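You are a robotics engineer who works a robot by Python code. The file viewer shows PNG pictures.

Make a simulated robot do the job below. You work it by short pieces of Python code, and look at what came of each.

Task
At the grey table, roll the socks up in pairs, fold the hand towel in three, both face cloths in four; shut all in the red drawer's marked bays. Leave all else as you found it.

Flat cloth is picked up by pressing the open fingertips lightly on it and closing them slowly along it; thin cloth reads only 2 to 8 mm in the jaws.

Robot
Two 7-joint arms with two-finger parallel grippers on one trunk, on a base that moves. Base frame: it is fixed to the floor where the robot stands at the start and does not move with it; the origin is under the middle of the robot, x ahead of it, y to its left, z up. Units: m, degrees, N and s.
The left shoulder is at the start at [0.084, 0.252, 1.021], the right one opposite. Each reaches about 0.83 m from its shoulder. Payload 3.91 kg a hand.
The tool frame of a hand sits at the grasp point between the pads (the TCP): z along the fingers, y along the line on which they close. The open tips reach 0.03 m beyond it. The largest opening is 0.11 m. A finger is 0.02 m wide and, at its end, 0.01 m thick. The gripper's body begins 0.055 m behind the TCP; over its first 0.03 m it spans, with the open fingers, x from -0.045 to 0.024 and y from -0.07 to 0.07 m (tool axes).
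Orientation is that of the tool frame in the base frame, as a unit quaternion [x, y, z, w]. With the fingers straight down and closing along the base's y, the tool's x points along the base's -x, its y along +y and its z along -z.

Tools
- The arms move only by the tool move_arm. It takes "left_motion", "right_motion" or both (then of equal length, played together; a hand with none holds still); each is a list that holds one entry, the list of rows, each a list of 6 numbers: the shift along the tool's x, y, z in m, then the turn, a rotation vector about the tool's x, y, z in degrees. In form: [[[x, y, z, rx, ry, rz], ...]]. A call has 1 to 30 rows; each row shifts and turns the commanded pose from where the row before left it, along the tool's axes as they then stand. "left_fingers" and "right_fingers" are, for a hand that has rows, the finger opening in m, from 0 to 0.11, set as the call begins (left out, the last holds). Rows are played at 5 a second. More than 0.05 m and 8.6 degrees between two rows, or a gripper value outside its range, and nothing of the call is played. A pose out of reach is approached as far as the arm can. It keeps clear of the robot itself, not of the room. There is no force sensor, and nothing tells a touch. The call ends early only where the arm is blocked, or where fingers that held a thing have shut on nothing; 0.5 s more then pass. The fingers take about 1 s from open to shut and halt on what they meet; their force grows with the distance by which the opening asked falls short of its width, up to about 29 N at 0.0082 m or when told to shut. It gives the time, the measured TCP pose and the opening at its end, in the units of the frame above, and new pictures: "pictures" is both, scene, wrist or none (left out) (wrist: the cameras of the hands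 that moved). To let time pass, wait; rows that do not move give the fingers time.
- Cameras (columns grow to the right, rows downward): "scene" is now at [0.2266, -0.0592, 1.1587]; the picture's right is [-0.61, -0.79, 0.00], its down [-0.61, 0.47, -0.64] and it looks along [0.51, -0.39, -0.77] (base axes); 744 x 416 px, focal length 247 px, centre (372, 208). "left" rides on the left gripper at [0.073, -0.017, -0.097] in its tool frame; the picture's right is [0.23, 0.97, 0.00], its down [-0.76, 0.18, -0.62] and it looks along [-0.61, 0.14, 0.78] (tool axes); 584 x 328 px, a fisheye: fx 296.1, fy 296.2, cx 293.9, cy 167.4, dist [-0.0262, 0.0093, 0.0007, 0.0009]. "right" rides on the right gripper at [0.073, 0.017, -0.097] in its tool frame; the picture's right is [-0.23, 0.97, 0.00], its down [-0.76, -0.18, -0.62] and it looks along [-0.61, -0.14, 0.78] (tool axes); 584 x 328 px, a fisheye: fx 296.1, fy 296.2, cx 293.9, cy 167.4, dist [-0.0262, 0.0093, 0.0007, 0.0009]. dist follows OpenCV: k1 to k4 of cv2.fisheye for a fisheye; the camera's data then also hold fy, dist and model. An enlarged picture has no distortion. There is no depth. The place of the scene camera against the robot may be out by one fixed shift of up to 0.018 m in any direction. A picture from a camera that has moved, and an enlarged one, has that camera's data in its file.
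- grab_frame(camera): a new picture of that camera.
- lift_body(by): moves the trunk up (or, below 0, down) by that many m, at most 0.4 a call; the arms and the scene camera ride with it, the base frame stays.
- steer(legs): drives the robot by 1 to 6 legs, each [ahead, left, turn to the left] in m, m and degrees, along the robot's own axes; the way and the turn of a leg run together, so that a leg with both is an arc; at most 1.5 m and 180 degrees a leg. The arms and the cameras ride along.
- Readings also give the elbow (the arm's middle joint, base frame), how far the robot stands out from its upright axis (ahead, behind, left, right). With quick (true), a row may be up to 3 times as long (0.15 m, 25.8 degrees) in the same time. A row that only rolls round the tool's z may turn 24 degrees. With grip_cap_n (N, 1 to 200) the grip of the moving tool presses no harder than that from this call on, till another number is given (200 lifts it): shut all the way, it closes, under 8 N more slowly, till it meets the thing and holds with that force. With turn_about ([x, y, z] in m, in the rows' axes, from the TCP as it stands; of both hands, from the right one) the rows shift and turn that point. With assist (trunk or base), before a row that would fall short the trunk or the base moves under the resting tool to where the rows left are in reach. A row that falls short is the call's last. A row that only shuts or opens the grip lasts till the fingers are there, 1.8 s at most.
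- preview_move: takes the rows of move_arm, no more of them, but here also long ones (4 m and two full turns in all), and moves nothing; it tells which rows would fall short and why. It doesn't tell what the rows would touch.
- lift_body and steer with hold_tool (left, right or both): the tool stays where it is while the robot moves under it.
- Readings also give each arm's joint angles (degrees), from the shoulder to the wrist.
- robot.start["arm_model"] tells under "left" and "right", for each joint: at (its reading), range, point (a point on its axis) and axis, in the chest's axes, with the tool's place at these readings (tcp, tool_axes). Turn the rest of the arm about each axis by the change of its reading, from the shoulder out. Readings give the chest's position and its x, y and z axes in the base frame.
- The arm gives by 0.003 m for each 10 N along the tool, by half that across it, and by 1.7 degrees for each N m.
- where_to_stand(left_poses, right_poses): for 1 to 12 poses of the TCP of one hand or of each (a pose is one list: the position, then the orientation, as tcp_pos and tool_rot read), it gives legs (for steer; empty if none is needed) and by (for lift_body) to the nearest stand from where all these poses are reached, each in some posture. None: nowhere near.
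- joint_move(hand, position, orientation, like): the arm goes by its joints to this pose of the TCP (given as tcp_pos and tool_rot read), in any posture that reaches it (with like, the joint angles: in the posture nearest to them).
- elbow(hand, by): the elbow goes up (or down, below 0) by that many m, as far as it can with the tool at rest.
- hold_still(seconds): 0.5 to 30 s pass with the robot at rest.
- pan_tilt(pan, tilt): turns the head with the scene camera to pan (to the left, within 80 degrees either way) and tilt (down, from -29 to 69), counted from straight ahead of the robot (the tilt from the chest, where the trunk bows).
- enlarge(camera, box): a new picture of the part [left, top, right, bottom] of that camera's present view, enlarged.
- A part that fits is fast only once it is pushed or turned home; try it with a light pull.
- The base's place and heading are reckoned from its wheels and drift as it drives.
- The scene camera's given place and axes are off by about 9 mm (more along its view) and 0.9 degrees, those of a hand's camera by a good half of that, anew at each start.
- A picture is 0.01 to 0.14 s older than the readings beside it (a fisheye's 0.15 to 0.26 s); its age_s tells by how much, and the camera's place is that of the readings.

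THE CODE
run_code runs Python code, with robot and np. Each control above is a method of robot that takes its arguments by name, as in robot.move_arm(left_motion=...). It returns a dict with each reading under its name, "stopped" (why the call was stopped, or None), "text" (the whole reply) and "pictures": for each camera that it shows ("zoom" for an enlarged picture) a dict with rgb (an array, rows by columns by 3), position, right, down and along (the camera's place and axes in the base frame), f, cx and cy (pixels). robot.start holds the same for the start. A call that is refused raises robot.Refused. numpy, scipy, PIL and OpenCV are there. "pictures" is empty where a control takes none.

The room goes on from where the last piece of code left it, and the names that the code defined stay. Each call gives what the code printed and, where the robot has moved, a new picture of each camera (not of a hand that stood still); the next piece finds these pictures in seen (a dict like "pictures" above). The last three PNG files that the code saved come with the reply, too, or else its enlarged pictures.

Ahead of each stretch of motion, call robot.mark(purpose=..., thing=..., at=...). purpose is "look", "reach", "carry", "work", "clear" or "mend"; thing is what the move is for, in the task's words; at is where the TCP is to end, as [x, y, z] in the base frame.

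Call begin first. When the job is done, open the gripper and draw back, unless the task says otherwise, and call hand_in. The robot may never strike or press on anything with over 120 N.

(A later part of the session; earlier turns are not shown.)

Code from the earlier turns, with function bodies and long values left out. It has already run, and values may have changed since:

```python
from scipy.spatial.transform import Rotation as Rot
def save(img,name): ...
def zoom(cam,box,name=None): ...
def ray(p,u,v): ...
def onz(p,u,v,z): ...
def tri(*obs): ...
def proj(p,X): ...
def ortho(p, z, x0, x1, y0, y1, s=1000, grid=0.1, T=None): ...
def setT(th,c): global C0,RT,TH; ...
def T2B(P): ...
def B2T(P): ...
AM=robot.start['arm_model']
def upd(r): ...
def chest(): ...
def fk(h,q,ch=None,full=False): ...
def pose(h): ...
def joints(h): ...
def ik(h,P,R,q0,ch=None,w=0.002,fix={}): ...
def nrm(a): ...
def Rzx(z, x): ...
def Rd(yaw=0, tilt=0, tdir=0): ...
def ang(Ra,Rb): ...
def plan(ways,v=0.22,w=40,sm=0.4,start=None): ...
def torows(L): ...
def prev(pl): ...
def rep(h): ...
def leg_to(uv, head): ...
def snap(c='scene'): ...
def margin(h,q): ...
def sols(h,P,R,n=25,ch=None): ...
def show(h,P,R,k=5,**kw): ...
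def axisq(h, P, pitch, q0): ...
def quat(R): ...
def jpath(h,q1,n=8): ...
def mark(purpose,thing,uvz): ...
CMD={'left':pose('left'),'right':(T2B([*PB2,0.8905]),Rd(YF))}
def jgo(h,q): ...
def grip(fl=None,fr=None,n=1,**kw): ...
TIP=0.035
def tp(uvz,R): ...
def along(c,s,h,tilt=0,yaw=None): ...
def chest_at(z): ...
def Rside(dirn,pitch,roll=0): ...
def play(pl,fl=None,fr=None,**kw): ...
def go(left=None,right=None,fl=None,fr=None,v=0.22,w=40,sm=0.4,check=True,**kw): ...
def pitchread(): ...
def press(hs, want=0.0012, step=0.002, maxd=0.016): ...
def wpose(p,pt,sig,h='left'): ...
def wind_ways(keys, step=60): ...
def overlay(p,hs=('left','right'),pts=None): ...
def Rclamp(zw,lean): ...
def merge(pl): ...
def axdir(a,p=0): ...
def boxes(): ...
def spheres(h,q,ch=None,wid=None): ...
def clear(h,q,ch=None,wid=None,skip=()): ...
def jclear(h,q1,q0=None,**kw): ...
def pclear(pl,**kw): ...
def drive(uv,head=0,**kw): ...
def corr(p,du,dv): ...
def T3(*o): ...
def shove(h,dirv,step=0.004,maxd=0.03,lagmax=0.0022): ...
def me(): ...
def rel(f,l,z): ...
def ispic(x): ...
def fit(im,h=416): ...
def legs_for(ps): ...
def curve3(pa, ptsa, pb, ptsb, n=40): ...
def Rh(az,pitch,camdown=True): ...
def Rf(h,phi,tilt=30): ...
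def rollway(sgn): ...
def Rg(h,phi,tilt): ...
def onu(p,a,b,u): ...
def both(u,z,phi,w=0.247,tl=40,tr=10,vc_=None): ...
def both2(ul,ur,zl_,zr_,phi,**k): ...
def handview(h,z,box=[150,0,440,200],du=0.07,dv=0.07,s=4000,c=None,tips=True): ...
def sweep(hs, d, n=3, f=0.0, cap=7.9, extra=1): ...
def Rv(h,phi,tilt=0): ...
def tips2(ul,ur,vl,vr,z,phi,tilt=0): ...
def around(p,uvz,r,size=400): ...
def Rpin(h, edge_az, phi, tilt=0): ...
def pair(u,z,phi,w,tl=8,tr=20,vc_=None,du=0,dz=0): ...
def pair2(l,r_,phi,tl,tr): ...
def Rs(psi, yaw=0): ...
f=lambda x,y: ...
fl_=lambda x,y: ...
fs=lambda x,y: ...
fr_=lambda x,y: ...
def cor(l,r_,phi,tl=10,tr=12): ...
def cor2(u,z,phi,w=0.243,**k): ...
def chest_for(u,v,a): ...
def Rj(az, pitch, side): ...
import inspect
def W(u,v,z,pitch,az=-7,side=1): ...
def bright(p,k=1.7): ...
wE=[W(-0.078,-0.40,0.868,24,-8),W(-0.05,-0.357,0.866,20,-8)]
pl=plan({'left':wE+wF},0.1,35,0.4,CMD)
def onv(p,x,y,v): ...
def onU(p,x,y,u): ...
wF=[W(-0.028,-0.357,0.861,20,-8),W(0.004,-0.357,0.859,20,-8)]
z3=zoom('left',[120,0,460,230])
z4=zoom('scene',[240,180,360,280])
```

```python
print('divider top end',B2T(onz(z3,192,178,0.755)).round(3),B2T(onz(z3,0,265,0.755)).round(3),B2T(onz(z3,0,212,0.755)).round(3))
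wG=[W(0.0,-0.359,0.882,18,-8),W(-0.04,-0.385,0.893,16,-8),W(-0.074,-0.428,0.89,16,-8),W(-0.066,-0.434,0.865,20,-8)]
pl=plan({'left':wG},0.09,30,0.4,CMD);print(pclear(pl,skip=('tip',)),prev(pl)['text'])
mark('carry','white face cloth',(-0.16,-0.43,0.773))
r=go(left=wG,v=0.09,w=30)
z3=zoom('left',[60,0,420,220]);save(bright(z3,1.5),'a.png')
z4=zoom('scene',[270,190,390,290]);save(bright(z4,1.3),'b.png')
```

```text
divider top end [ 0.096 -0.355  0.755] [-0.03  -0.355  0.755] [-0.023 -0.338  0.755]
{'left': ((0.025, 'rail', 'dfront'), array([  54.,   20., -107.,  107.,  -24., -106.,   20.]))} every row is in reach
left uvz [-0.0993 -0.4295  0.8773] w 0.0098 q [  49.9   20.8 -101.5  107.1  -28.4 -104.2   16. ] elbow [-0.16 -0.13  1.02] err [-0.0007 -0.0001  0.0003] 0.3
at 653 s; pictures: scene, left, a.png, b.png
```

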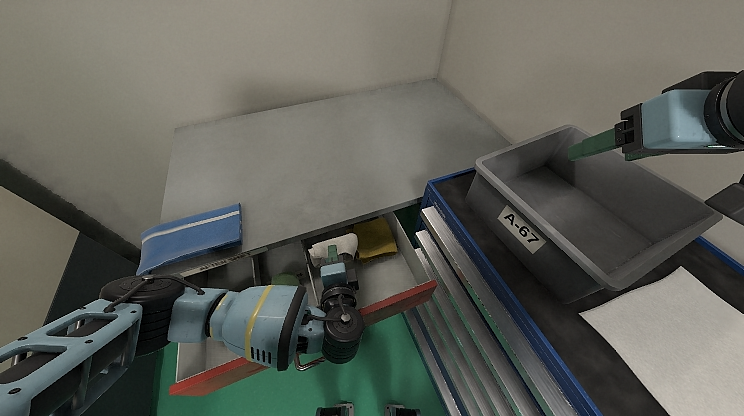

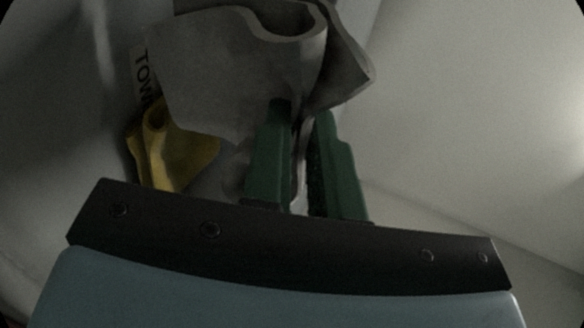

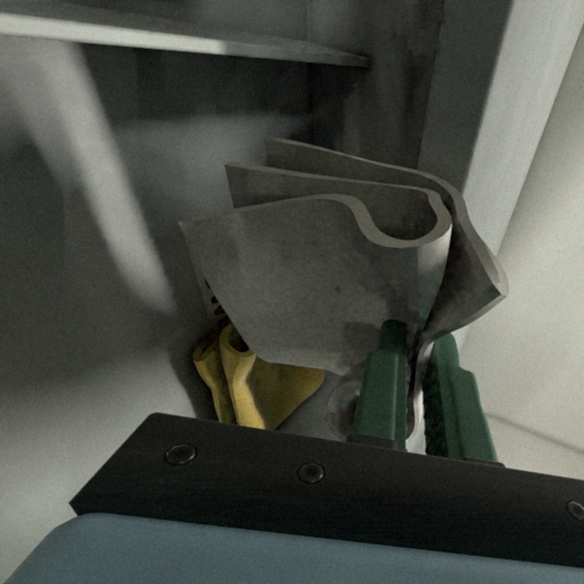

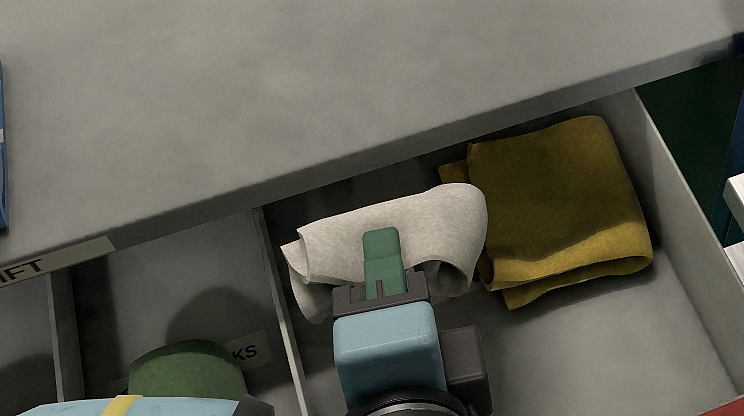

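```python
V=-0.43
wA=[W(-0.05,V-0.002,0.838,24,-8),W(-0.032,V,0.822,26,-8),W(-0.016,V,0.815,26,-8),W(-0.018,V,0.811,27,-8)]
wB=[W(-0.04,V,0.808,33,-8),W(-0.07,V,0.80,48,-8),W(-0.10,V,0.784,64,-8),W(-0.13,V+0.002,0.757,81,-8),W(-0.138,V+0.003,0.738,88,-8)]
vs=[0.08,0.08,0.06,0.012]+[0.08]*5
pl=plan({'left':wA+wB},vs,30,0.4,CMD);c=pclear(pl,skip=('tip',));print(c,prev(pl)['text'],len(pl['left']))
if c['left'][0][0]>0.006:
    r=go(left=wA+wB,v=vs,w=30)
    z3=zoom('left',[200,0,520,240]);save(bright(z3,1.6),'a.png')
    l=snap('left');im=ortho(l,0.715,-0.24,0.1,-0.56,-0.32,s=2500,grid=0.05,T=T2B);save(np.clip(im.astype(float)*1.6,0,255).astype(np.uint8),'c.png')
```

```text
{'left': ((0.015, 'rail', 'dfront'), array([ 48.,  22., -80.,  95.,  42., -83.,  -6.]))} every row is in reach 20
left uvz [-0.14   -0.4267  0.7731] w 0.0096 q [ 47.6  22.2 -79.8  94.7  41.6 -83.5  -5.9] elbow [-0.16 -0.12  1.02] err [-0.0008  0.0002  0.0001] 0.2
at 659 s; pictures: scene, left, a.png, c.png
```

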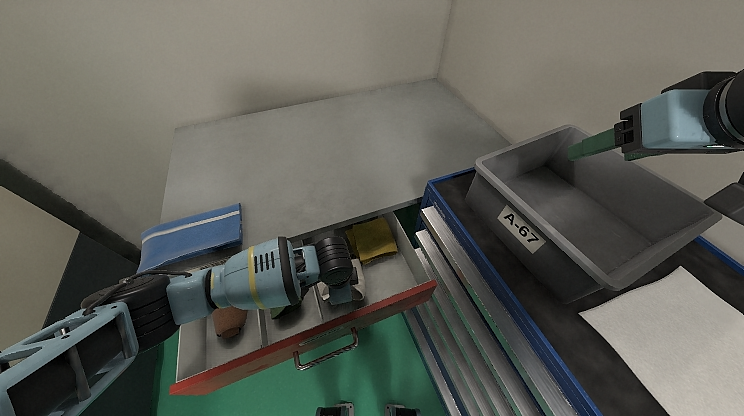

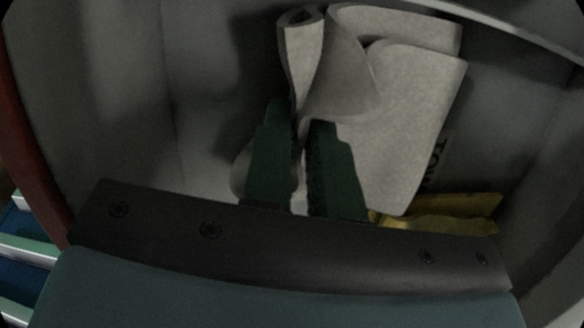

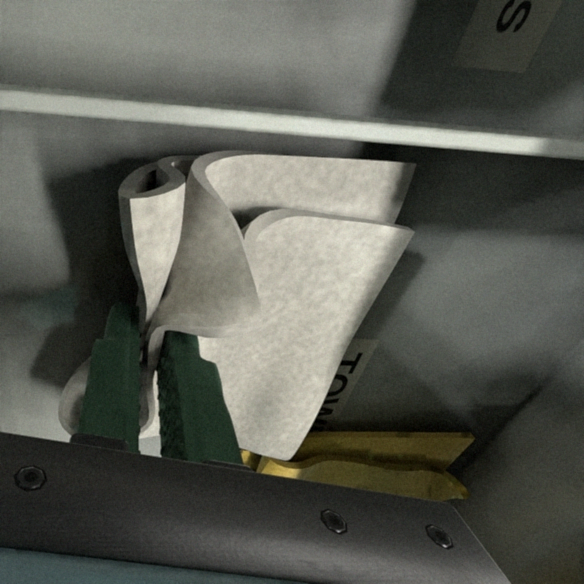

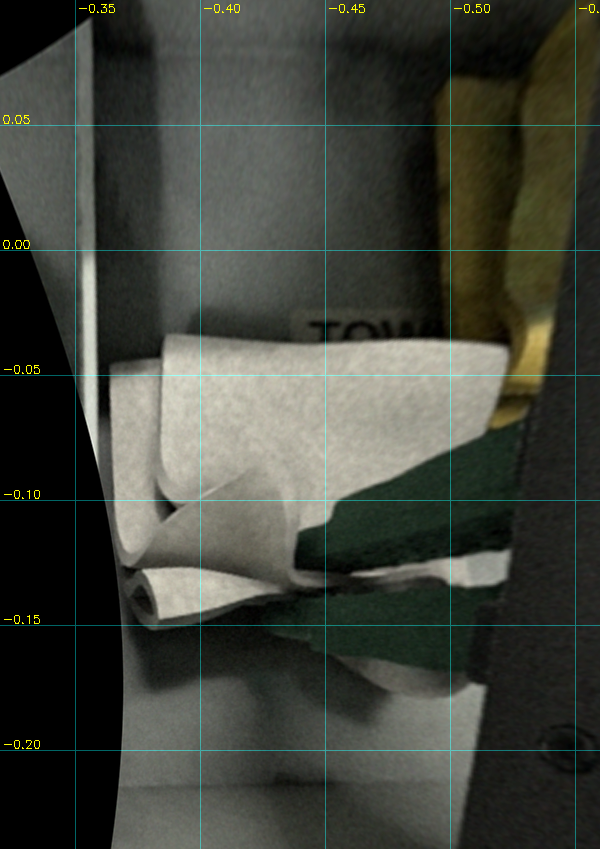

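```python
V=-0.422
wC=[W(-0.126,V,0.729,82,-7),W(-0.092,V,0.725,68,-7),W(-0.06,V,0.724,56,-7),W(-0.03,V,0.724,48,-7)]
pl=plan({'left':wC},0.06,25,0.4,CMD);print(pclear(pl,skip=('tip',)))
mark('carry','white face cloth',(-0.053,-0.419,0.75))
r=go(left=wC,v=0.06,w=25)
z3=zoom('left',[200,0,500,230]);save(bright(z3,2.0),'a.png')
z4=zoom('scene',[295,205,415,295]);save(bright(z4,1.6),'b.png')
```

```text
{'left': ((0.009, 'rail', 'dfront'), array([ 46.,  22., -90.,  89.,  -3., -76.,  12.]))}
left uvz [-0.0542 -0.4192  0.7505] w 0.0096 q [ 46.   22.3 -90.4  89.2  -2.2 -76.1  11.6] elbow [-0.17 -0.12  1.01] err [-0.001  -0.      0.0005] 0.4
at 661 s; pictures: scene, left, a.png, b.png
```

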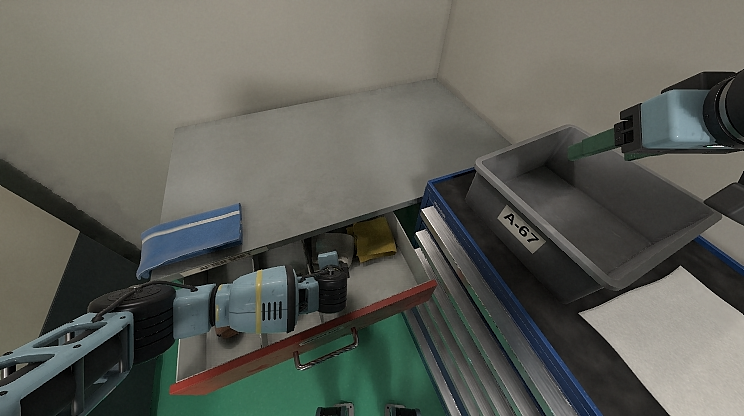

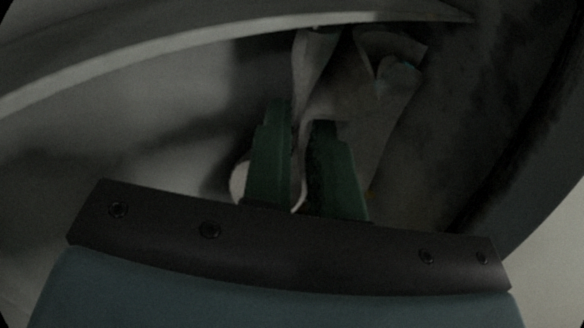

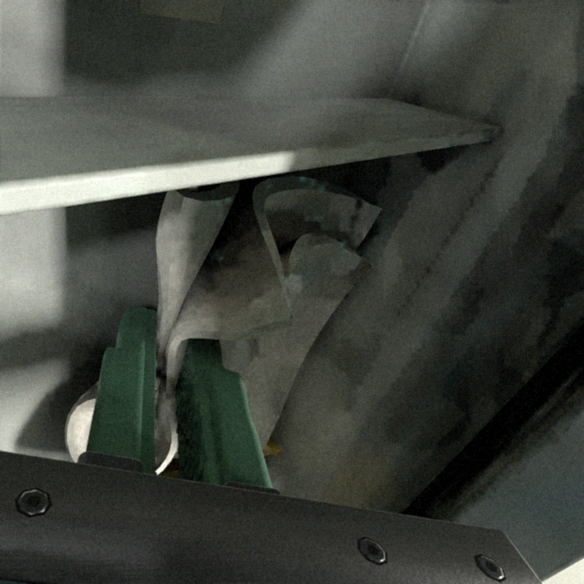

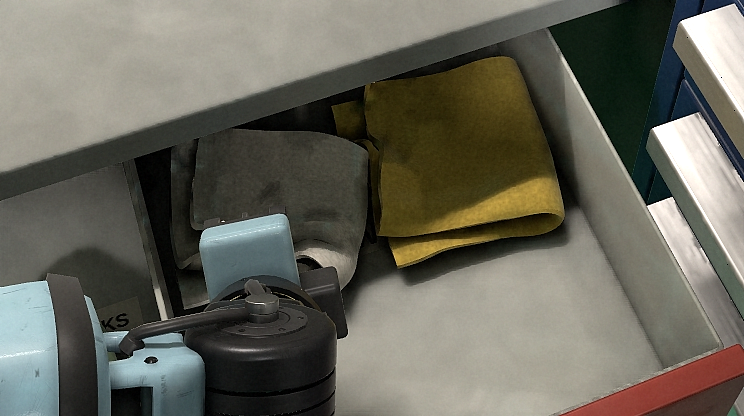

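```python
z4=zoom('scene',[325,218,385,278]);save(bright(z4,2.4),'a.png')
z5=zoom('scene',[300,205,410,290]);im=ortho(z5,0.725,-0.12,0.1,-0.66,-0.33,s=2600,grid=0.05,T=T2B);save(np.clip(im.astype(float)*2.0,0,255).astype(np.uint8),'b.png')
```

```text
at 661 s; pictures: a.png, b.png
```

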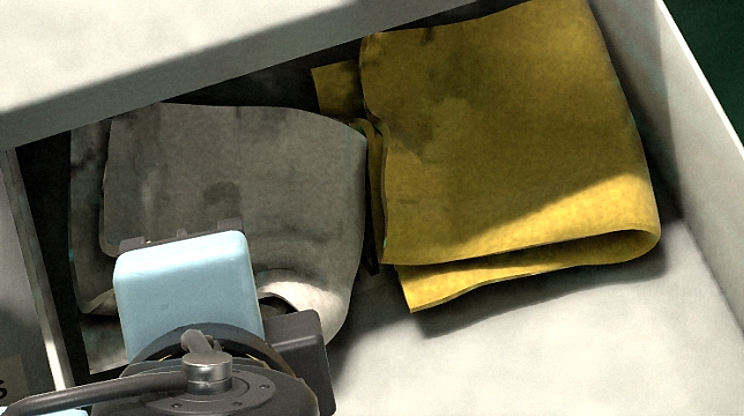

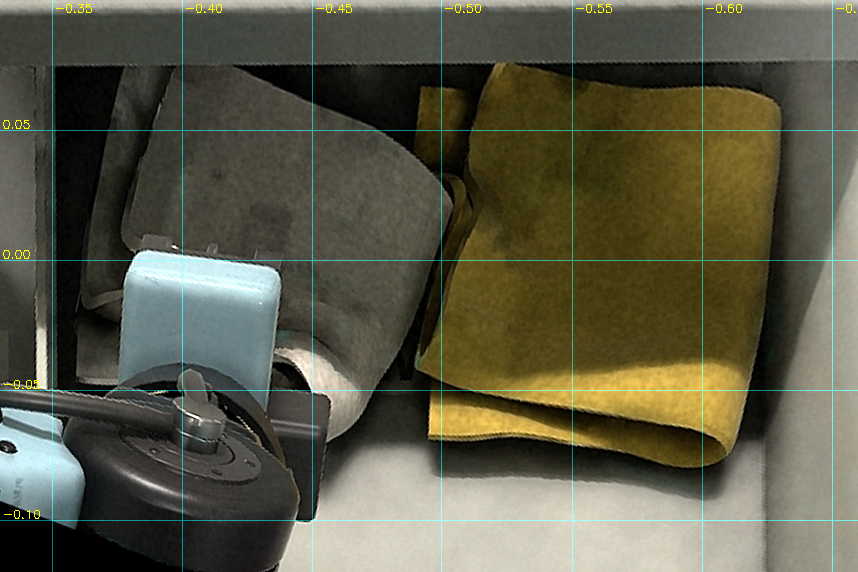

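```python
wM=[W(-0.048,-0.420,0.725,53,3),W(-0.062,-0.419,0.725,57,12)]
pl=plan({'left':wM},0.04,20,0.4,CMD);print(pclear(pl,skip=('tip',)))
mark('mend','white face cloth',(-0.081,-0.423,0.754))
r=go(left=wM,v=0.04,w=20)
z4=zoom('scene',[315,215,385,280]);save(bright(z4,2.4),'a.png')
z5=zoom('scene',[300,205,410,290]);im=ortho(z5,0.725,-0.12,0.1,-0.66,-0.33,s=2600,grid=0.05,T=T2B);save(np.clip(im.astype(float)*2.0,0,255).astype(np.uint8),'b.png')
z3=zoom('left',[200,0,500,230]);save(bright(z3,2.0),'c.png')
```

```text
{'left': ((0.02, 'wrist', 'dfront'), array([ 43.,  16., -82.,  87.,   7., -89.,  19.]))}
left uvz [-0.0813 -0.4224  0.7548] w 0.0095 q [ 42.7  16.6 -82.1  87.4   6.2 -89.   17.9] elbow [-0.19 -0.15  0.99] err [-0.0007  0.0005  0.0004] 0.6
at 663 s; pictures: scene, left, a.png, b.png, c.png
```

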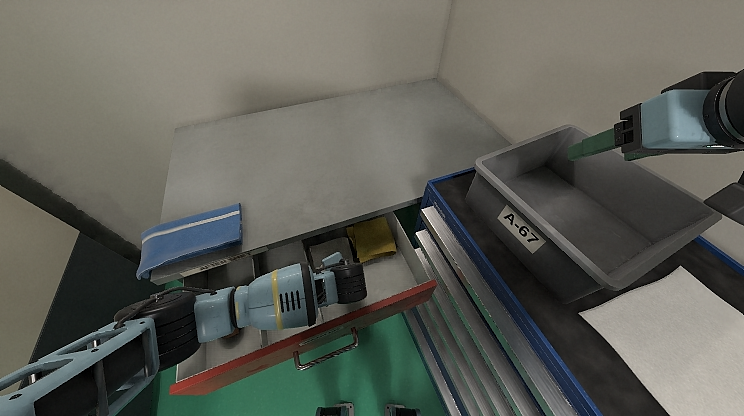

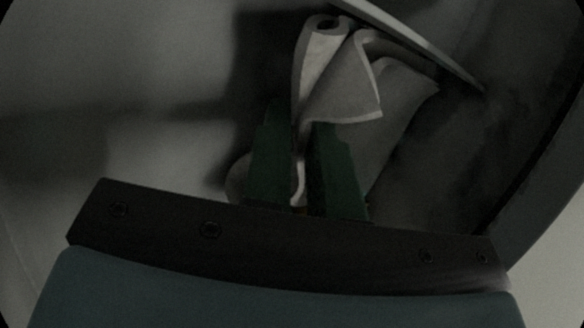

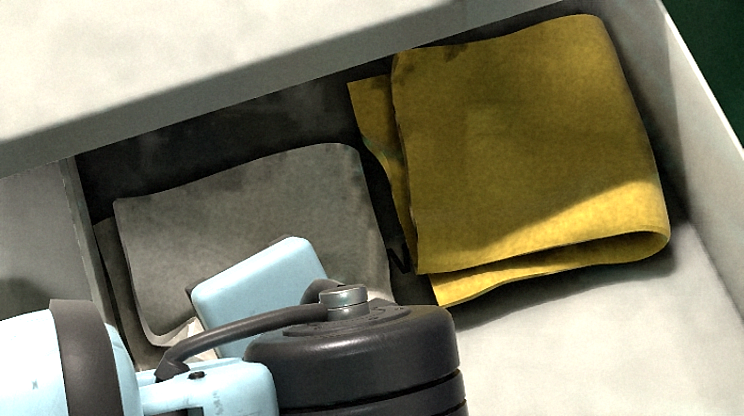

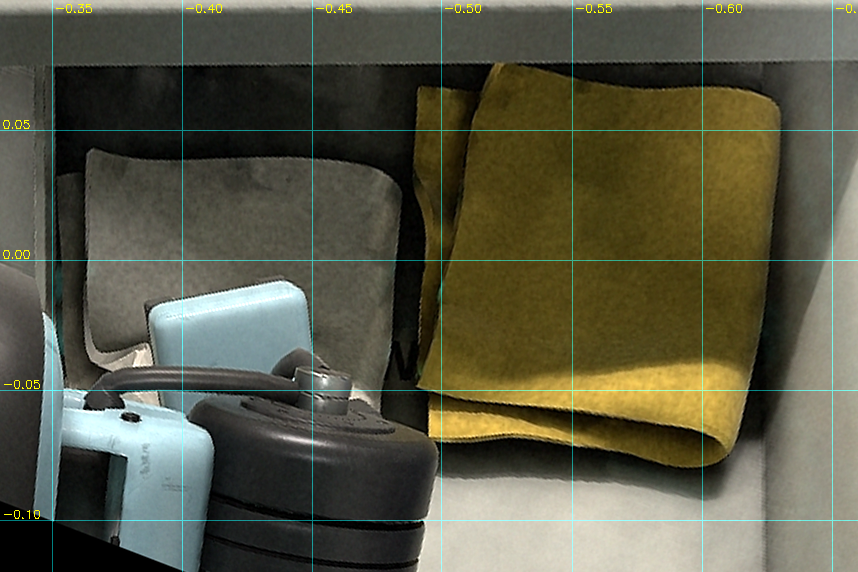

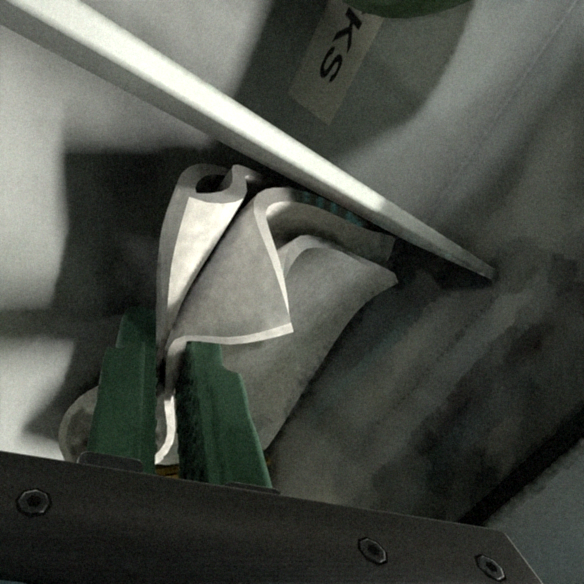

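```python
wM=[W(-0.029,-0.419,0.724,48,12)]
pl=plan({'left':wM},0.04,20,0.4,CMD);print(pclear(pl,skip=('tip',)))
mark('carry','white face cloth',(-0.052,-0.424,0.75))
r=go(left=wM,v=0.04,w=20)
z4=zoom('scene',[315,215,385,280]);save(bright(z4,2.4),'a.png')
z5=zoom('scene',[300,205,410,290]);im=ortho(z5,0.725,-0.12,0.1,-0.66,-0.33,s=2600,grid=0.05,T=T2B);save(np.clip(im.astype(float)*2.0,0,255).astype(np.uint8),'b.png')
z3=zoom('left',[200,0,500,230]);save(bright(z3,2.0),'c.png')
```

```text
{'left': ((0.021, 'wrist', 'dfront'), array([ 44.,  14., -85.,  81.,  -1., -88.,  21.]))}
left uvz [-0.0529 -0.424   0.7506] w 0.0095 q [ 43.7  14.3 -84.2  80.9  -0.8 -87.9  20.2] elbow [-0.19 -0.16  0.99] err [-0.0009 -0.0001  0.0006] 0.5
at 665 s; pictures: scene, left, a.png, b.png, c.png
```

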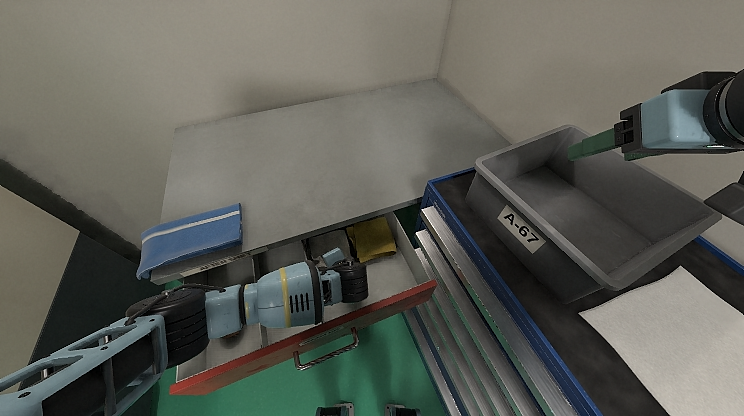

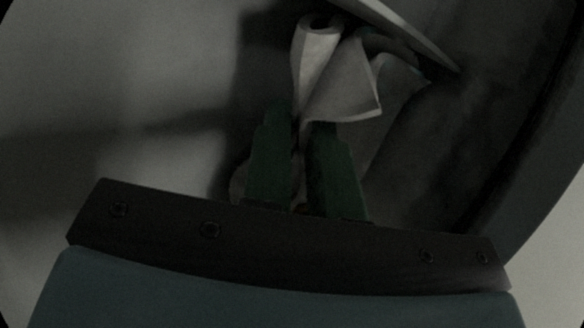

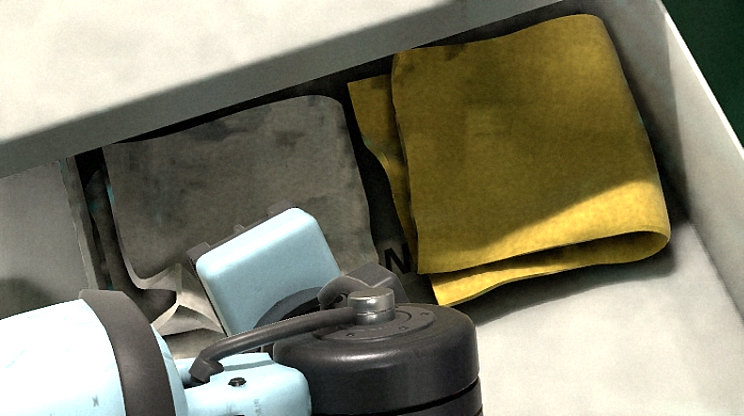

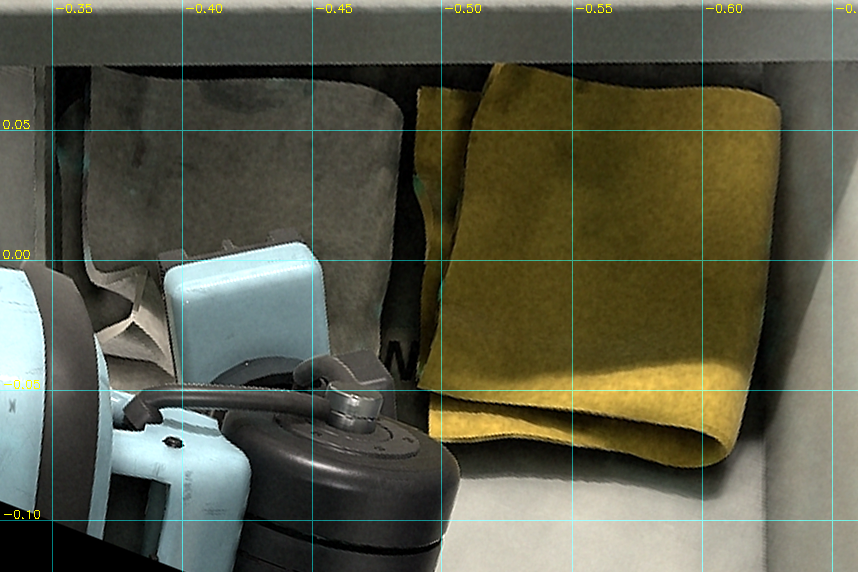

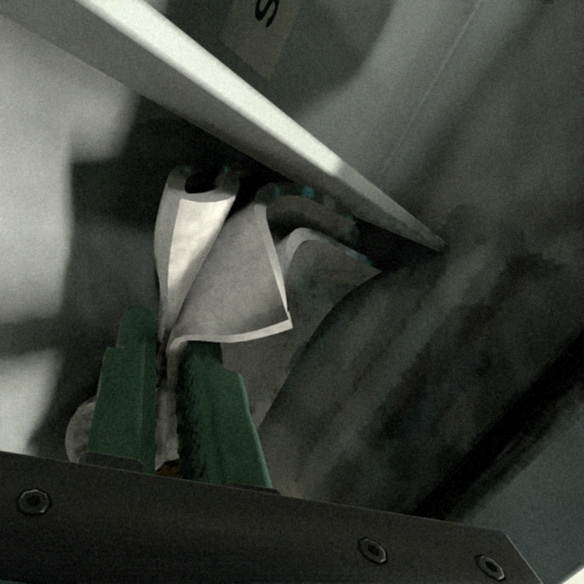

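```python
print([j['range'] for j in robot.start['arm_model']['left']['joints']] if 'joints' in robot.start['arm_model']['left'] else robot.start['arm_model']['left'].keys())
def trace(ways,ch=None,q=None,start=None,wid=None,every=3,skip=('tip',),v=0.15,w=35,h='left'):
    pl=plan({h:ways},v,w,0.4,start or CMD);q=joints(h) if q is None else q;worst=(9,);me_=0
    for i,(P,R) in enumerate(pl[h][1:]):
        q,e,a=ik(h,P,R,q,ch,w=0.01);c=clear(h,q,ch,wid,skip);worst=min(worst,c);me_=max(me_,e)
        if every and (i%every==0 or i==len(pl[h])-2):print(B2T(P+TIP*R[:,2]).round(3),round(e,4),round(a,1),c,q.round(0))
    return q,worst,round(me_,4)
wD=[W(-0.034,-0.419,0.729,49,12),W(-0.056,-0.42,0.736,54,10),W(-0.078,-0.42,0.752,60,6),W(-0.088,-0.41,0.82,55,0),W(-0.08,-0.33,0.92,48,-15),W(-0.02,-0.10,0.98,42,-50),W(0.07,0.07,0.93,30,-74),W(0.088,0.075,0.865,24,-78),W(0.1,-0.012,0.858,22,-78)]
print(trace(wD,wid=0.07))
```

```text
dict_keys(['at', 'range', 'point', 'axis', 'slides', 'tcp', 'tool_axes'])
[-0.036 -0.419  0.728] 0.0 0.0 (0.026, 'wrist', 'dfront') [ 44.  15. -84.  83.  -0. -88.  20.]
[-0.082 -0.416  0.78 ] 0.0 0.0 (0.023, 'rail', 'dfront') [ 45.  22. -82. 103.   9. -95.  13.]
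[-0.085 -0.38   0.857] 0.0 0.0 (0.077, 'rail', 'dfront') [  49.   33.  -84.  123.    7. -100.    7.]
[-0.077 -0.322  0.919] 0.0 0.0 (0.13, 'rail', 'dfront') [ 52.  50. -84. 139.   7. -93.   0.]
[-0.057 -0.245  0.942] 0.0098 0.3 (0.154, 'rail', 'dfront') [ 54.  76. -85. 143.   9. -62.  -9.]
[-0.036 -0.166  0.963] 0.0001 0.0 (0.175, 'cam', 'top') [ 53.  98. -83. 139.  16. -28. -24.]
[-0.013 -0.088  0.975] 0.0001 0.0 (0.161, 'rail', 'top') [ 30. 110. -66. 124.  20.   7. -34.]
[ 0.025 -0.017  0.955] 0.0 0.0 (0.137, 'rail', 'top') [ 24. 103. -64.  98.  11.  36. -32.]
[0.062 0.054 0.933] 0.0001 0.0 (0.169, 'rail', 'top') [ 27.  86. -59.  61.  -5.  68. -29.]
[0.087 0.067 0.872] 0.0131 1.6 (0.149, 'rail', 'top') [ 45.  59. -62.  11. -18.  97. -36.]
[ 0.099 -0.004  0.859] 0.0003 0.0 (0.084, 'rail', 'top') [ 45.  54. -62.  15. -17.  92. -35.]
[ 0.1   -0.012  0.858] 0.0002 0.0 (0.076, 'rail', 'top') [ 43.  57. -61.  22. -16.  87. -34.]
(array([ 43.0447,  56.8457, -61.3324,  22.3953, -16.0963,  87.4396,
       -33.7147]), (0.017, 'rail', 'dfront'), np.float64(0.0131))
at 665 s; pictures: none, as the robot has not moved
```

```python
print(AM['left']['range'])
def RU(dp,az=-80,p0=22):
    # grasp orientation turned about the towel's held edge (u axis) by dp degrees (fingers swing down)
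    return RT@Rot.from_euler('x',dp,degrees=True).as_matrix()@RT.T@Rj(az,p0,1)
print((RT.T@RU(50))[:,2].round(2),(RT.T@RU(50))[:,0].round(2))
def WT(u,v,z,dp): return tp((u,v,z),RU(dp))
for st_ in [(-0.486,-0.335,-21),(-0.486,-0.31,-21),(-0.48,-0.29,-25)]:
    ch=chest_for(*st_);dv=st_[1]+0.371
    s=W(-0.06,-0.36+dv,0.93,48,-15);q,e,a=ik('left',*s,[52,45,-84,135,7,-93,0],ch,w=0.01)
    w1=[W(0.04,-0.14,0.98,42,-50),W(0.085,0.06,0.93,30,-76),WT(0.09,0.072,0.865,2),WT(0.1,-0.005,0.858,0)]
    q1,c1,e1=trace(w1,ch,q,{'left':s},0.08,every=0)
    w2=[WT(0.1,-0.005,0.90,5),WT(0.09,-0.06,1.02,25),WT(0.06,-0.19,1.10,40),WT(-0.12,-0.45,1.10,42),WT(-0.14,-0.595,1.04,42),WT(-0.14,-0.60,0.925,42)]
    q2,c2,e2=trace(w2,ch,q1,{'left':w1[-1]},0.015,every=0)
    w3=[WT(-0.14,-0.56,0.905,42),WT(-0.14,-0.41,0.75,48),WT(-0.14,-0.40,0.727,50)]
    q3,c3,e3=trace(w3,ch,q2,{'left':w2[-1]},0.015,every=0)
    print(st_);print(q1.round(),c1,e1);print(q2.round(),c2,e2);print(q3.round(),c3,e3)
```

```text
[[-66.0, 170.0], [-23.0, 147.0], [-147.0, 147.0], [2.0, 144.0], [-164.0, 164.0], [-115.0, 115.0], [-172.0, 172.0]]
[ 0.16 -0.3  -0.94] [0.98 0.11 0.13]
(-0.486, -0.335, -21)
[ 169.  140. -146.   87.  105.  -78. -171.] (0.108, 'rail', 'top') 0.1027
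[ 110.   -6. -128.   96.   68.  -35.  -35.] (0.082, 'rail', 'cab') 0.0995
[  87.   13. -141.  102.   29.  -39.  -22.] (0.008, 'box', 'dfront') 0.0
(-0.486, -0.31, -21)
[ 169.  142. -146.   89.  104.  -78. -171.] (0.116, 'rail', 'top') 0.1062
[ 121.  -20. -142.   90.   82.  -18.  -32.] (0.082, 'rail', 'cab') 0.1032
[  90.    5. -146.   99.   31.  -35.  -15.] (0.008, 'box', 'dfront') 0.0001
(-0.48, -0.29, -25)
[ 169.  142. -146.   87.  104.  -78. -171.] (0.102, 'rail', 'top') 0.0753
[ 112.  -10. -130.   90.   75.  -33.  -35.] (0.082, 'rail', 'cab') 0.072
[  88.    7. -143.  100.   32.  -39.  -16.] (0.008, 'box', 'dfront') 0.0
at 665 s; pictures: none, as the robot has not moved
```

```python
for st_ in [(-0.486,-0.371,-21),(-0.486,-0.335,-21),(-0.486,-0.31,-21),(-0.486,-0.29,-21)]:
    ch=chest_for(*st_);print(st_)
    for nm,ps,seed in [('pre',WT(0.09,0.072,0.865,2),[35,65,-60,35,-15,92,-35]),('pick',WT(0.1,-0.005,0.858,0),[35,65,-60,45,-15,85,-35]),('lift',WT(0.09,-0.10,1.05,25),[40,85,-60,85,0,50,-35]),('over',WT(-0.14,-0.60,1.03,42),[80,-5,-90,95,-100,20,100]),('over2',WT(-0.14,-0.60,1.03,42),[80,-5,-90,95,80,-30,-80]),('touch',WT(-0.14,-0.60,0.925,42),[80,-5,-90,95,80,-30,-80]),('end',WT(-0.14,-0.40,0.727,50),[60,15,-90,95,80,-30,-80])]:
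        q,e,a=ik('left',*ps,seed,ch,w=0.01);print('  ',nm,q.round(),round(e,4),round(a,1),clear('left',q,ch,0.03,('tip',)))
```

```text
(-0.486, -0.371, -21)
   pre [ 44.  58. -62.  11. -19.  97. -37.] 0.025 3.0 (0.146, 'rail', 'top')
   pick [ 47.  53. -63.  13. -19.  94. -35.] 0.0043 0.5 (0.082, 'rail', 'top')
   lift [ 54.  88. -53.  93. -54.  59.  20.] 0.0002 0.1 (0.222, 'rail', 'top')
   over [ 104.   11. -102.  108. -109.   60.  131.] 0.0001 0.0 (0.166, 'rail', 'tub')
   over2 [101.  12. -99. 108.  69. -64. -51.] 0.0001 0.0 (0.166, 'rail', 'tub')
   touch [  87.   11. -102.  104.   54.  -61.  -51.] 0.0001 0.0 (0.082, 'rail', 'cab')
   end [ 54.  36. -98. 107.  29. -56. -66.] 0.0002 0.0 (0.008, 'box', 'dfront')
(-0.486, -0.335, -21)
   pre [ 46.  56. -63.  11. -19.  96. -37.] 0.0095 1.1 (0.153, 'rail', 'top')
   pick [ 41.  59. -60.  33. -17.  81. -32.] 0.0001 0.0 (0.083, 'rail', 'top')
   lift [ 58.  85. -55.  96. -58.  57.  27.] 0.0002 0.1 (0.222, 'rail', 'top')
   over [ 105.    6. -102.  101. -107.   59.  129.] 0.0001 0.0 (0.166, 'rail', 'tub')
   over2 [101.   6. -99. 101.  71. -63. -52.] 0.0001 0.0 (0.166, 'rail', 'tub')
   touch [  88.    5. -103.   96.   57.  -59.  -52.] 0.0001 0.0 (0.082, 'rail', 'cab')
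   end [  56.   30. -100.  102.   31.  -57.  -64.] 0.0001 0.0 (0.008, 'box', 'dfront')
(-0.486, -0.31, -21)
   pre [ 44.  58. -62.  19. -19.  92. -35.] 0.0006 0.1 (0.157, 'rail', 'top')
   pick [ 39.  61. -60.  42. -16.  75. -31.] 0.0 0.0 (0.083, 'rail', 'top')
   lift [ 61.  83. -58.  98. -62.  56.  32.] 0.0003 0.1 (0.215, 'elbow', 'wallL')
   over [ 105.    2. -102.   95. -105.   59.  127.] 0.0001 0.0 (0.166, 'rail', 'tub')
   over2 [101.   2. -99.  95.  72. -62. -54.] 0.0001 0.0 (0.166, 'rail', 'tub')
   touch [  89.    1. -104.   90.   60.  -58.  -53.] 0.0001 0.0 (0.082, 'rail', 'cab')
   end [  58.   26. -100.   99.   32.  -58.  -63.] 0.0001 0.0 (0.008, 'box', 'dfront')
(-0.486, -0.29, -21)
   pre [ 40.  62. -60.  33. -17.  83. -33.] 0.0 0.0 (0.157, 'rail', 'top')
   pick [ 39.  62. -60.  47. -16.  70. -30.] 0.0 0.0 (0.083, 'rail', 'top')
   lift [ 63.  81. -59. 100. -64.  55.  35.] 0.0003 0.1 (0.201, 'elbow', 'wallL')
   over [ 104.   -2. -102.   90. -104.   58.  125.] 0.0001 0.0 (0.166, 'rail', 'tub')
   over2 [101.  -1. -99.  90.  73. -62. -56.] 0.0001 0.0 (0.166, 'rail', 'tub')
   touch [  89.   -2. -104.   85.   62.  -57.  -55.] 0.0001 0.0 (0.082, 'rail', 'cab')
   end [  59.   23. -101.   96.   34.  -57.  -63.] 0.0001 0.0 (0.008, 'box', 'dfront')
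at 665 s; pictures: none, as the robot has not moved
```

```python
wD=[W(-0.034,-0.419,0.728,49,12),W(-0.056,-0.421,0.734,54,11),W(-0.078,-0.423,0.750,60,9),W(-0.086,-0.42,0.81,56,5),W(-0.06,-0.40,0.93,45,-5)]
vs=[0.01,0.05,0.08,0.16,0.18]
pl=plan({'left':wD},vs,35,0.4,CMD);print(pclear(pl,wid=0.028,skip=('tip',)))
mark('clear','white face cloth',(-0.085,-0.398,0.955))
r=go(left=wD,fl=0.028,v=vs,w=35)
z4=zoom('scene',[300,205,410,290]);save(bright(z4,1.9),'b.png')
z3=zoom('left',[60,0,360,260]);save(bright(z3,2.0),'a.png')
```

```text
{'left': ((0.016, 'rail', 'dfront'), array([  55.,   29.,  -82.,  126.,    7., -108.,    5.]))}
left uvz [-0.0857 -0.3978  0.9547] w 0.0285 q [  55.4   29.3  -82.3  126.1    7.  -108.5    5.4] elbow [-0.13 -0.09  1.06] err [-0.0011 -0.     -0.    ] 0.2
at 668 s; pictures: scene, left, b.png, a.png
```

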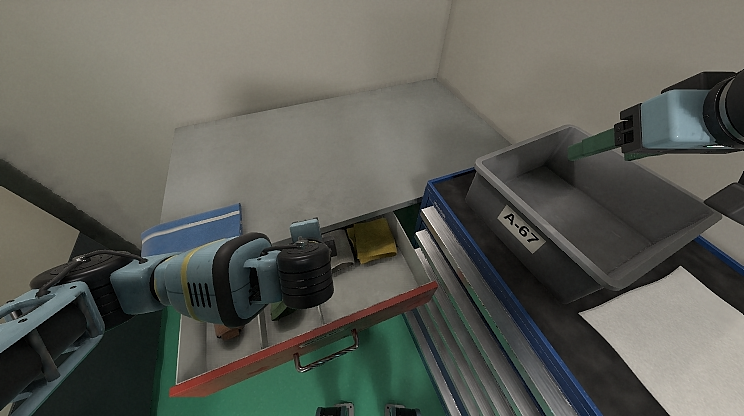

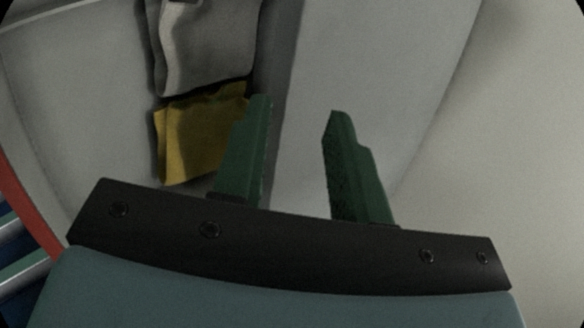

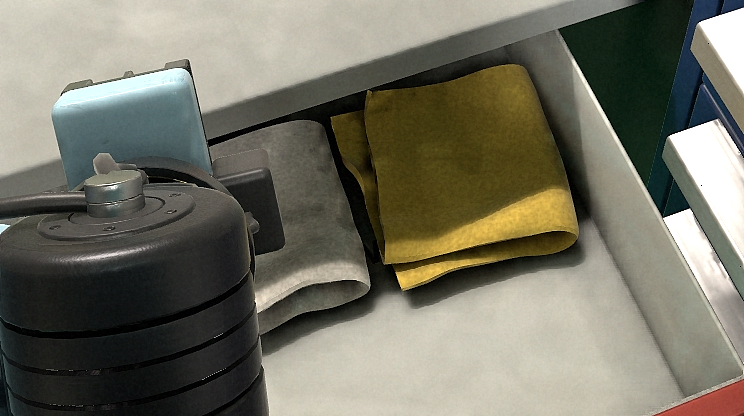

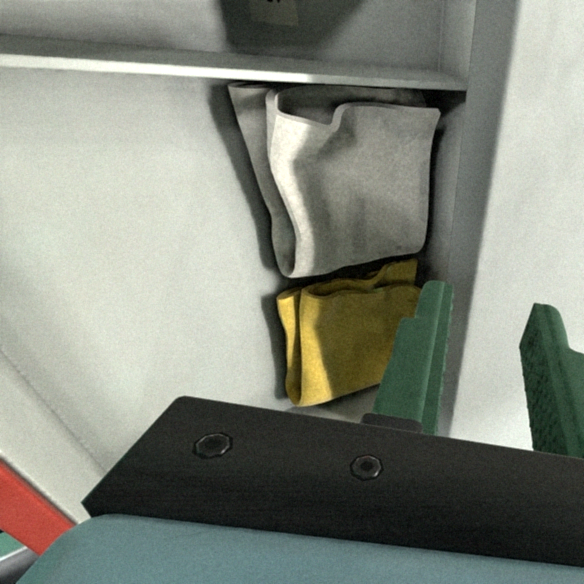

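```python
mark('reach','hand towel',(0.095,0.10,0.88))
r=drive((-0.486,-0.285),-21)
def RU(dp,az=-85,p0=22):
    return RT@Rot.from_euler('x',dp,degrees=True).as_matrix()@RT.T@Rj(az,p0,1)
for tgt in [WT(0.098,0.075,0.875,3),WT(0.095,0.075,0.93,10)]:
    q1,e,a=ik('left',*tgt,[40,62,-60,33,-17,83,-33],w=0.01);print(q1.round(),e,a)
    q0=joints('left')
    for s in np.linspace(0,1,11):
        q=q0+(q1-q0)*s;P,R=fk('left',q);print('  ',B2T(P+TIP*R[:,2]).round(3),clear('left',q,wid=0.03))
z6=zoom('scene',[140,170,320,300]);save(z6['rgb'],'a.png')
```

```text
steer None [-0.4842 -0.283 ] -21.1
left uvz [-0.0871 -0.3098  0.9546] w 0.0285 q [  55.4   29.2  -82.6  126.1    6.4 -108.6    5.5] elbow [-0.13 -0.01  1.06]
right uvz [-0.248  -0.7281  1.2093] w 0.0696 q [ 137.1   78.1 -109.6  135.7   80.1  -78.4   58.2] elbow [-0.61 -0.85  1.31]
[ 49.  56. -64.  19. -23.  93. -34.] 0.0006438008759748746 0.07965626075866772
   [-0.062 -0.312  0.93 ] (0.104, 'tip', 'top')
   [ 0.    -0.339  0.904] (0.039, 'tip', 'top')
   [ 0.064 -0.348  0.883] (0.009, 'tip', 'top')
   [ 0.122 -0.338  0.868] (-0.007, 'tip', 'top')
   [ 0.169 -0.311  0.856] (-0.009, 'rail', 'top')
   [ 0.202 -0.269  0.845] (-0.022, 'rail', 'top')
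   [ 0.217 -0.214  0.837] (-0.022, 'rail', 'top')
   [ 0.213 -0.147  0.833] (-0.022, 'rail', 'top')
   [ 0.191 -0.074  0.835] (-0.008, 'tip', 'body')
   [0.152 0.002 0.848] (0.007, 'tip', 'top')
   [0.098 0.075 0.875] (0.077, 'tip', 'top')
[ 46.  74. -61.  52. -26.  77. -22.] 0.00012661084961314333 0.019641045781946122
   [-0.062 -0.312  0.93 ] (0.104, 'tip', 'top')
   [-0.006 -0.328  0.912] (0.05, 'tip', 'top')
   [ 0.05  -0.329  0.901] (0.027, 'tip', 'top')
   [ 0.101 -0.316  0.895] (0.019, 'tip', 'top')
   [ 0.143 -0.29   0.892] (0.015, 'tip', 'top')
   [ 0.171 -0.252  0.891] (0.013, 'tip', 'top')
   [ 0.186 -0.202  0.89 ] (0.012, 'tip', 'top')
   [ 0.185 -0.142  0.891] (0.013, 'tip', 'top')
   [ 0.169 -0.075  0.895] (0.018, 'tip', 'top')
   [ 0.139 -0.001  0.907] (0.034, 'tip', 'top')
   [0.095 0.075 0.93 ] (0.103, 'tip', 'top')
at 670 s; pictures: scene, right, left, a.png
```

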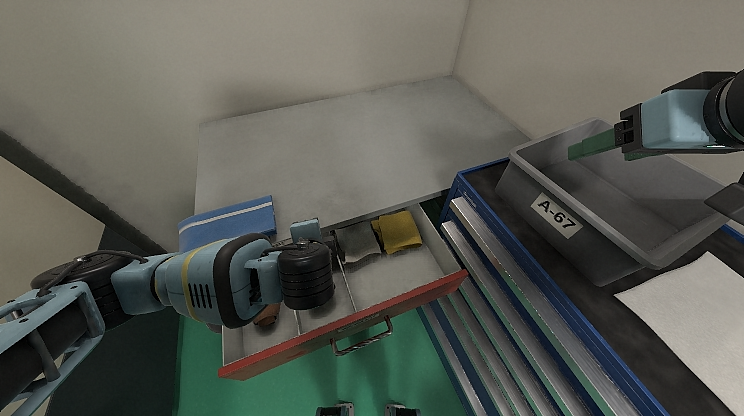

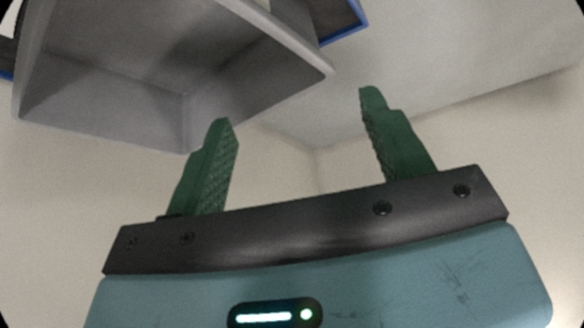

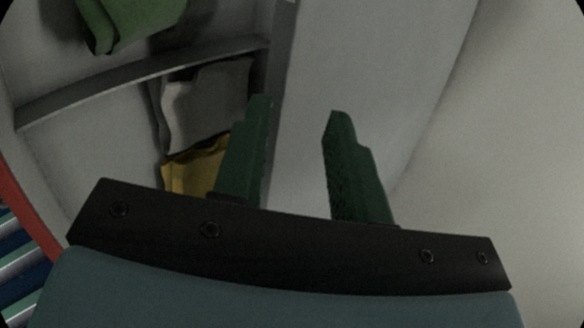

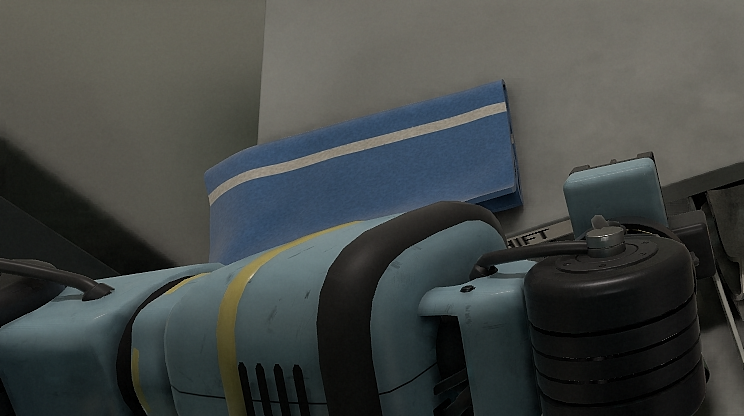

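```python
q0=joints('left')
for tgt in [WT(0.085,0.07,0.98,10),WT(0.08,0.07,1.0,10),WT(0.06,0.07,0.98,10)]:
    q1,e,a=ik('left',*tgt,[40,75,-60,60,-17,70,-23],w=0.01);L=[]
    for s in np.linspace(0,1,21):
        q=q0+(q1-q0)*s;P,R=fk('left',q);L.append((clear('left',q,wid=0.03),B2T(P+TIP*R[:,2]).round(3).tolist()))
    print(q1.round(),round(e,4),min(L),min(x[1][2] for x in L), clear('left',q1,wid=0.03))
```

```text
[ 45.  82. -59.  64. -25.  74. -17.] 0.0 ((0.032, 'tip', 'top'), [0.096, -0.307, 0.908]) 0.908 (0.134, 'tip', 'top')
[ 45.  85. -58.  67. -25.  73. -15.] 0.0 ((0.036, 'tip', 'top'), [0.072, -0.313, 0.911]) 0.911 (0.15, 'tip', 'top')
[ 41.  87. -60.  71. -20.  70. -20.] 0.0001 ((0.019, 'tip', 'top'), [0.099, -0.282, 0.895]) 0.895 (0.134, 'tip', 'top')
at 670 s; pictures: none, as the robot has not moved
```

```python
q1,e,a=ik('left',*WT(0.08,0.07,1.0,10),[40,75,-60,60,-17,70,-23],w=0.01)
print([ (B2T(P+TIP*R[:,2])[1:].round(3).tolist()) for P,R in [fk('left',q0+(q1-q0)*s) for s in np.linspace(0,1,11)]])
mark('reach','hand towel',(0.095,0.10,0.88))
r=jgo('left',q1)
z3=zoom('left',[60,0,460,260]);save(bright(z3,1.2),'a.png')
z6=zoom('scene',[150,175,300,290]);save(bright(z6,1.2),'b.png')
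```

```text
[[-0.312, 0.93], [-0.322, 0.917], [-0.319, 0.911], [-0.304, 0.913], [-0.276, 0.918], [-0.238, 0.926], [-0.191, 0.935], [-0.135, 0.944], [-0.071, 0.956], [-0.002, 0.974], [0.07, 1.0]]
left uvz [0.0772 0.0993 1.0188] w 0.0285 q [ 48.6  84.7 -62.   67.4 -24.3  73.4 -15. ] elbow [-0.23  0.24  1.23] t 675.9 dq [ 3.7  0.2 -4.3 -0.   0.6 -0.1 -0.2]
at 676 s; pictures: scene, left, a.png, b.png
```

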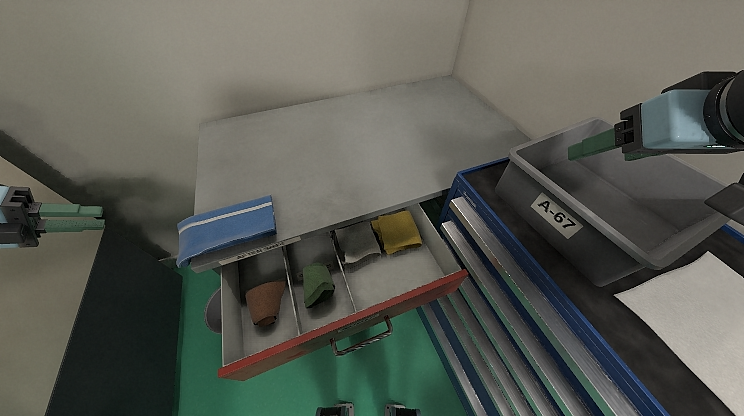

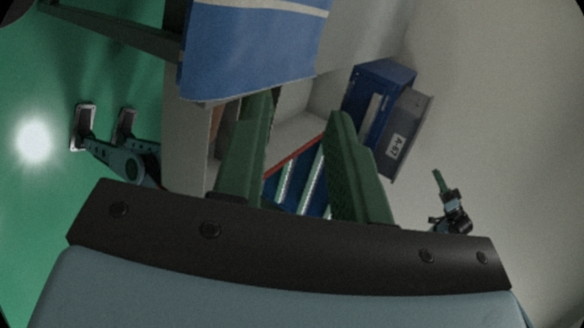

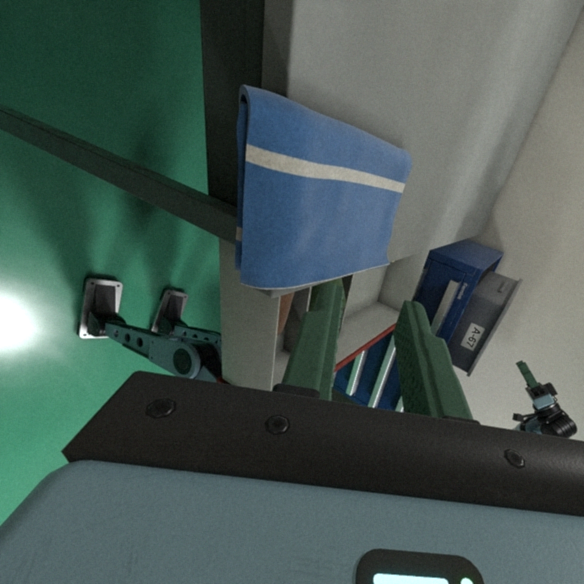

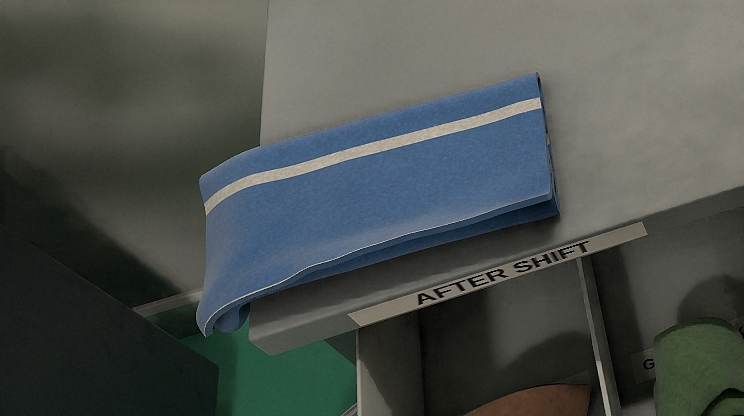

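```python
print('stripe end',T3((z3,246,154),(z6,205,208)))
print('far corner',T3((z3,246,88),(z6,200,178)))
print('near corner top',T3((z3,243,284),(z6,205,336)))
print('right end stripe',T3((z3,405,188),(z6,541,102)))
print('table corner',T3((z3,277,388),(z6,250,337)))
for px in [(290,40),(283,200),(278,330)]:print('table edge',B2T(onz(z3,*px,0.851)).round(3))
z7=zoom('left',[160,0,300,130]);save(bright(z7,1.5),'a.png')
z8=zoom('scene',[210,195,480,385]);save(bright(z8,1.4),'b.png')
z9=zoom('scene',[165,205,225,280]);save(bright(z9,1.5),'c.png')
```

```text
stripe end (array([0.1211, 0.0249, 0.8603]), 0.001)
far corner (array([0.1537, 0.0298, 0.8613]), 0.0035)
near corner top (array([0.0189, 0.0186, 0.8532]), 0.0037)
right end stripe (array([ 0.122 , -0.2179,  0.8755]), 0.002)
table corner (array([-0.0523, -0.0124,  0.9042]), 0.0315)
table edge [ 0.192 -0.017  0.851]
table edge [ 0.092 -0.026  0.851]
table edge [-0.047 -0.04   0.851]
at 676 s; pictures: a.png, b.png, c.png
```

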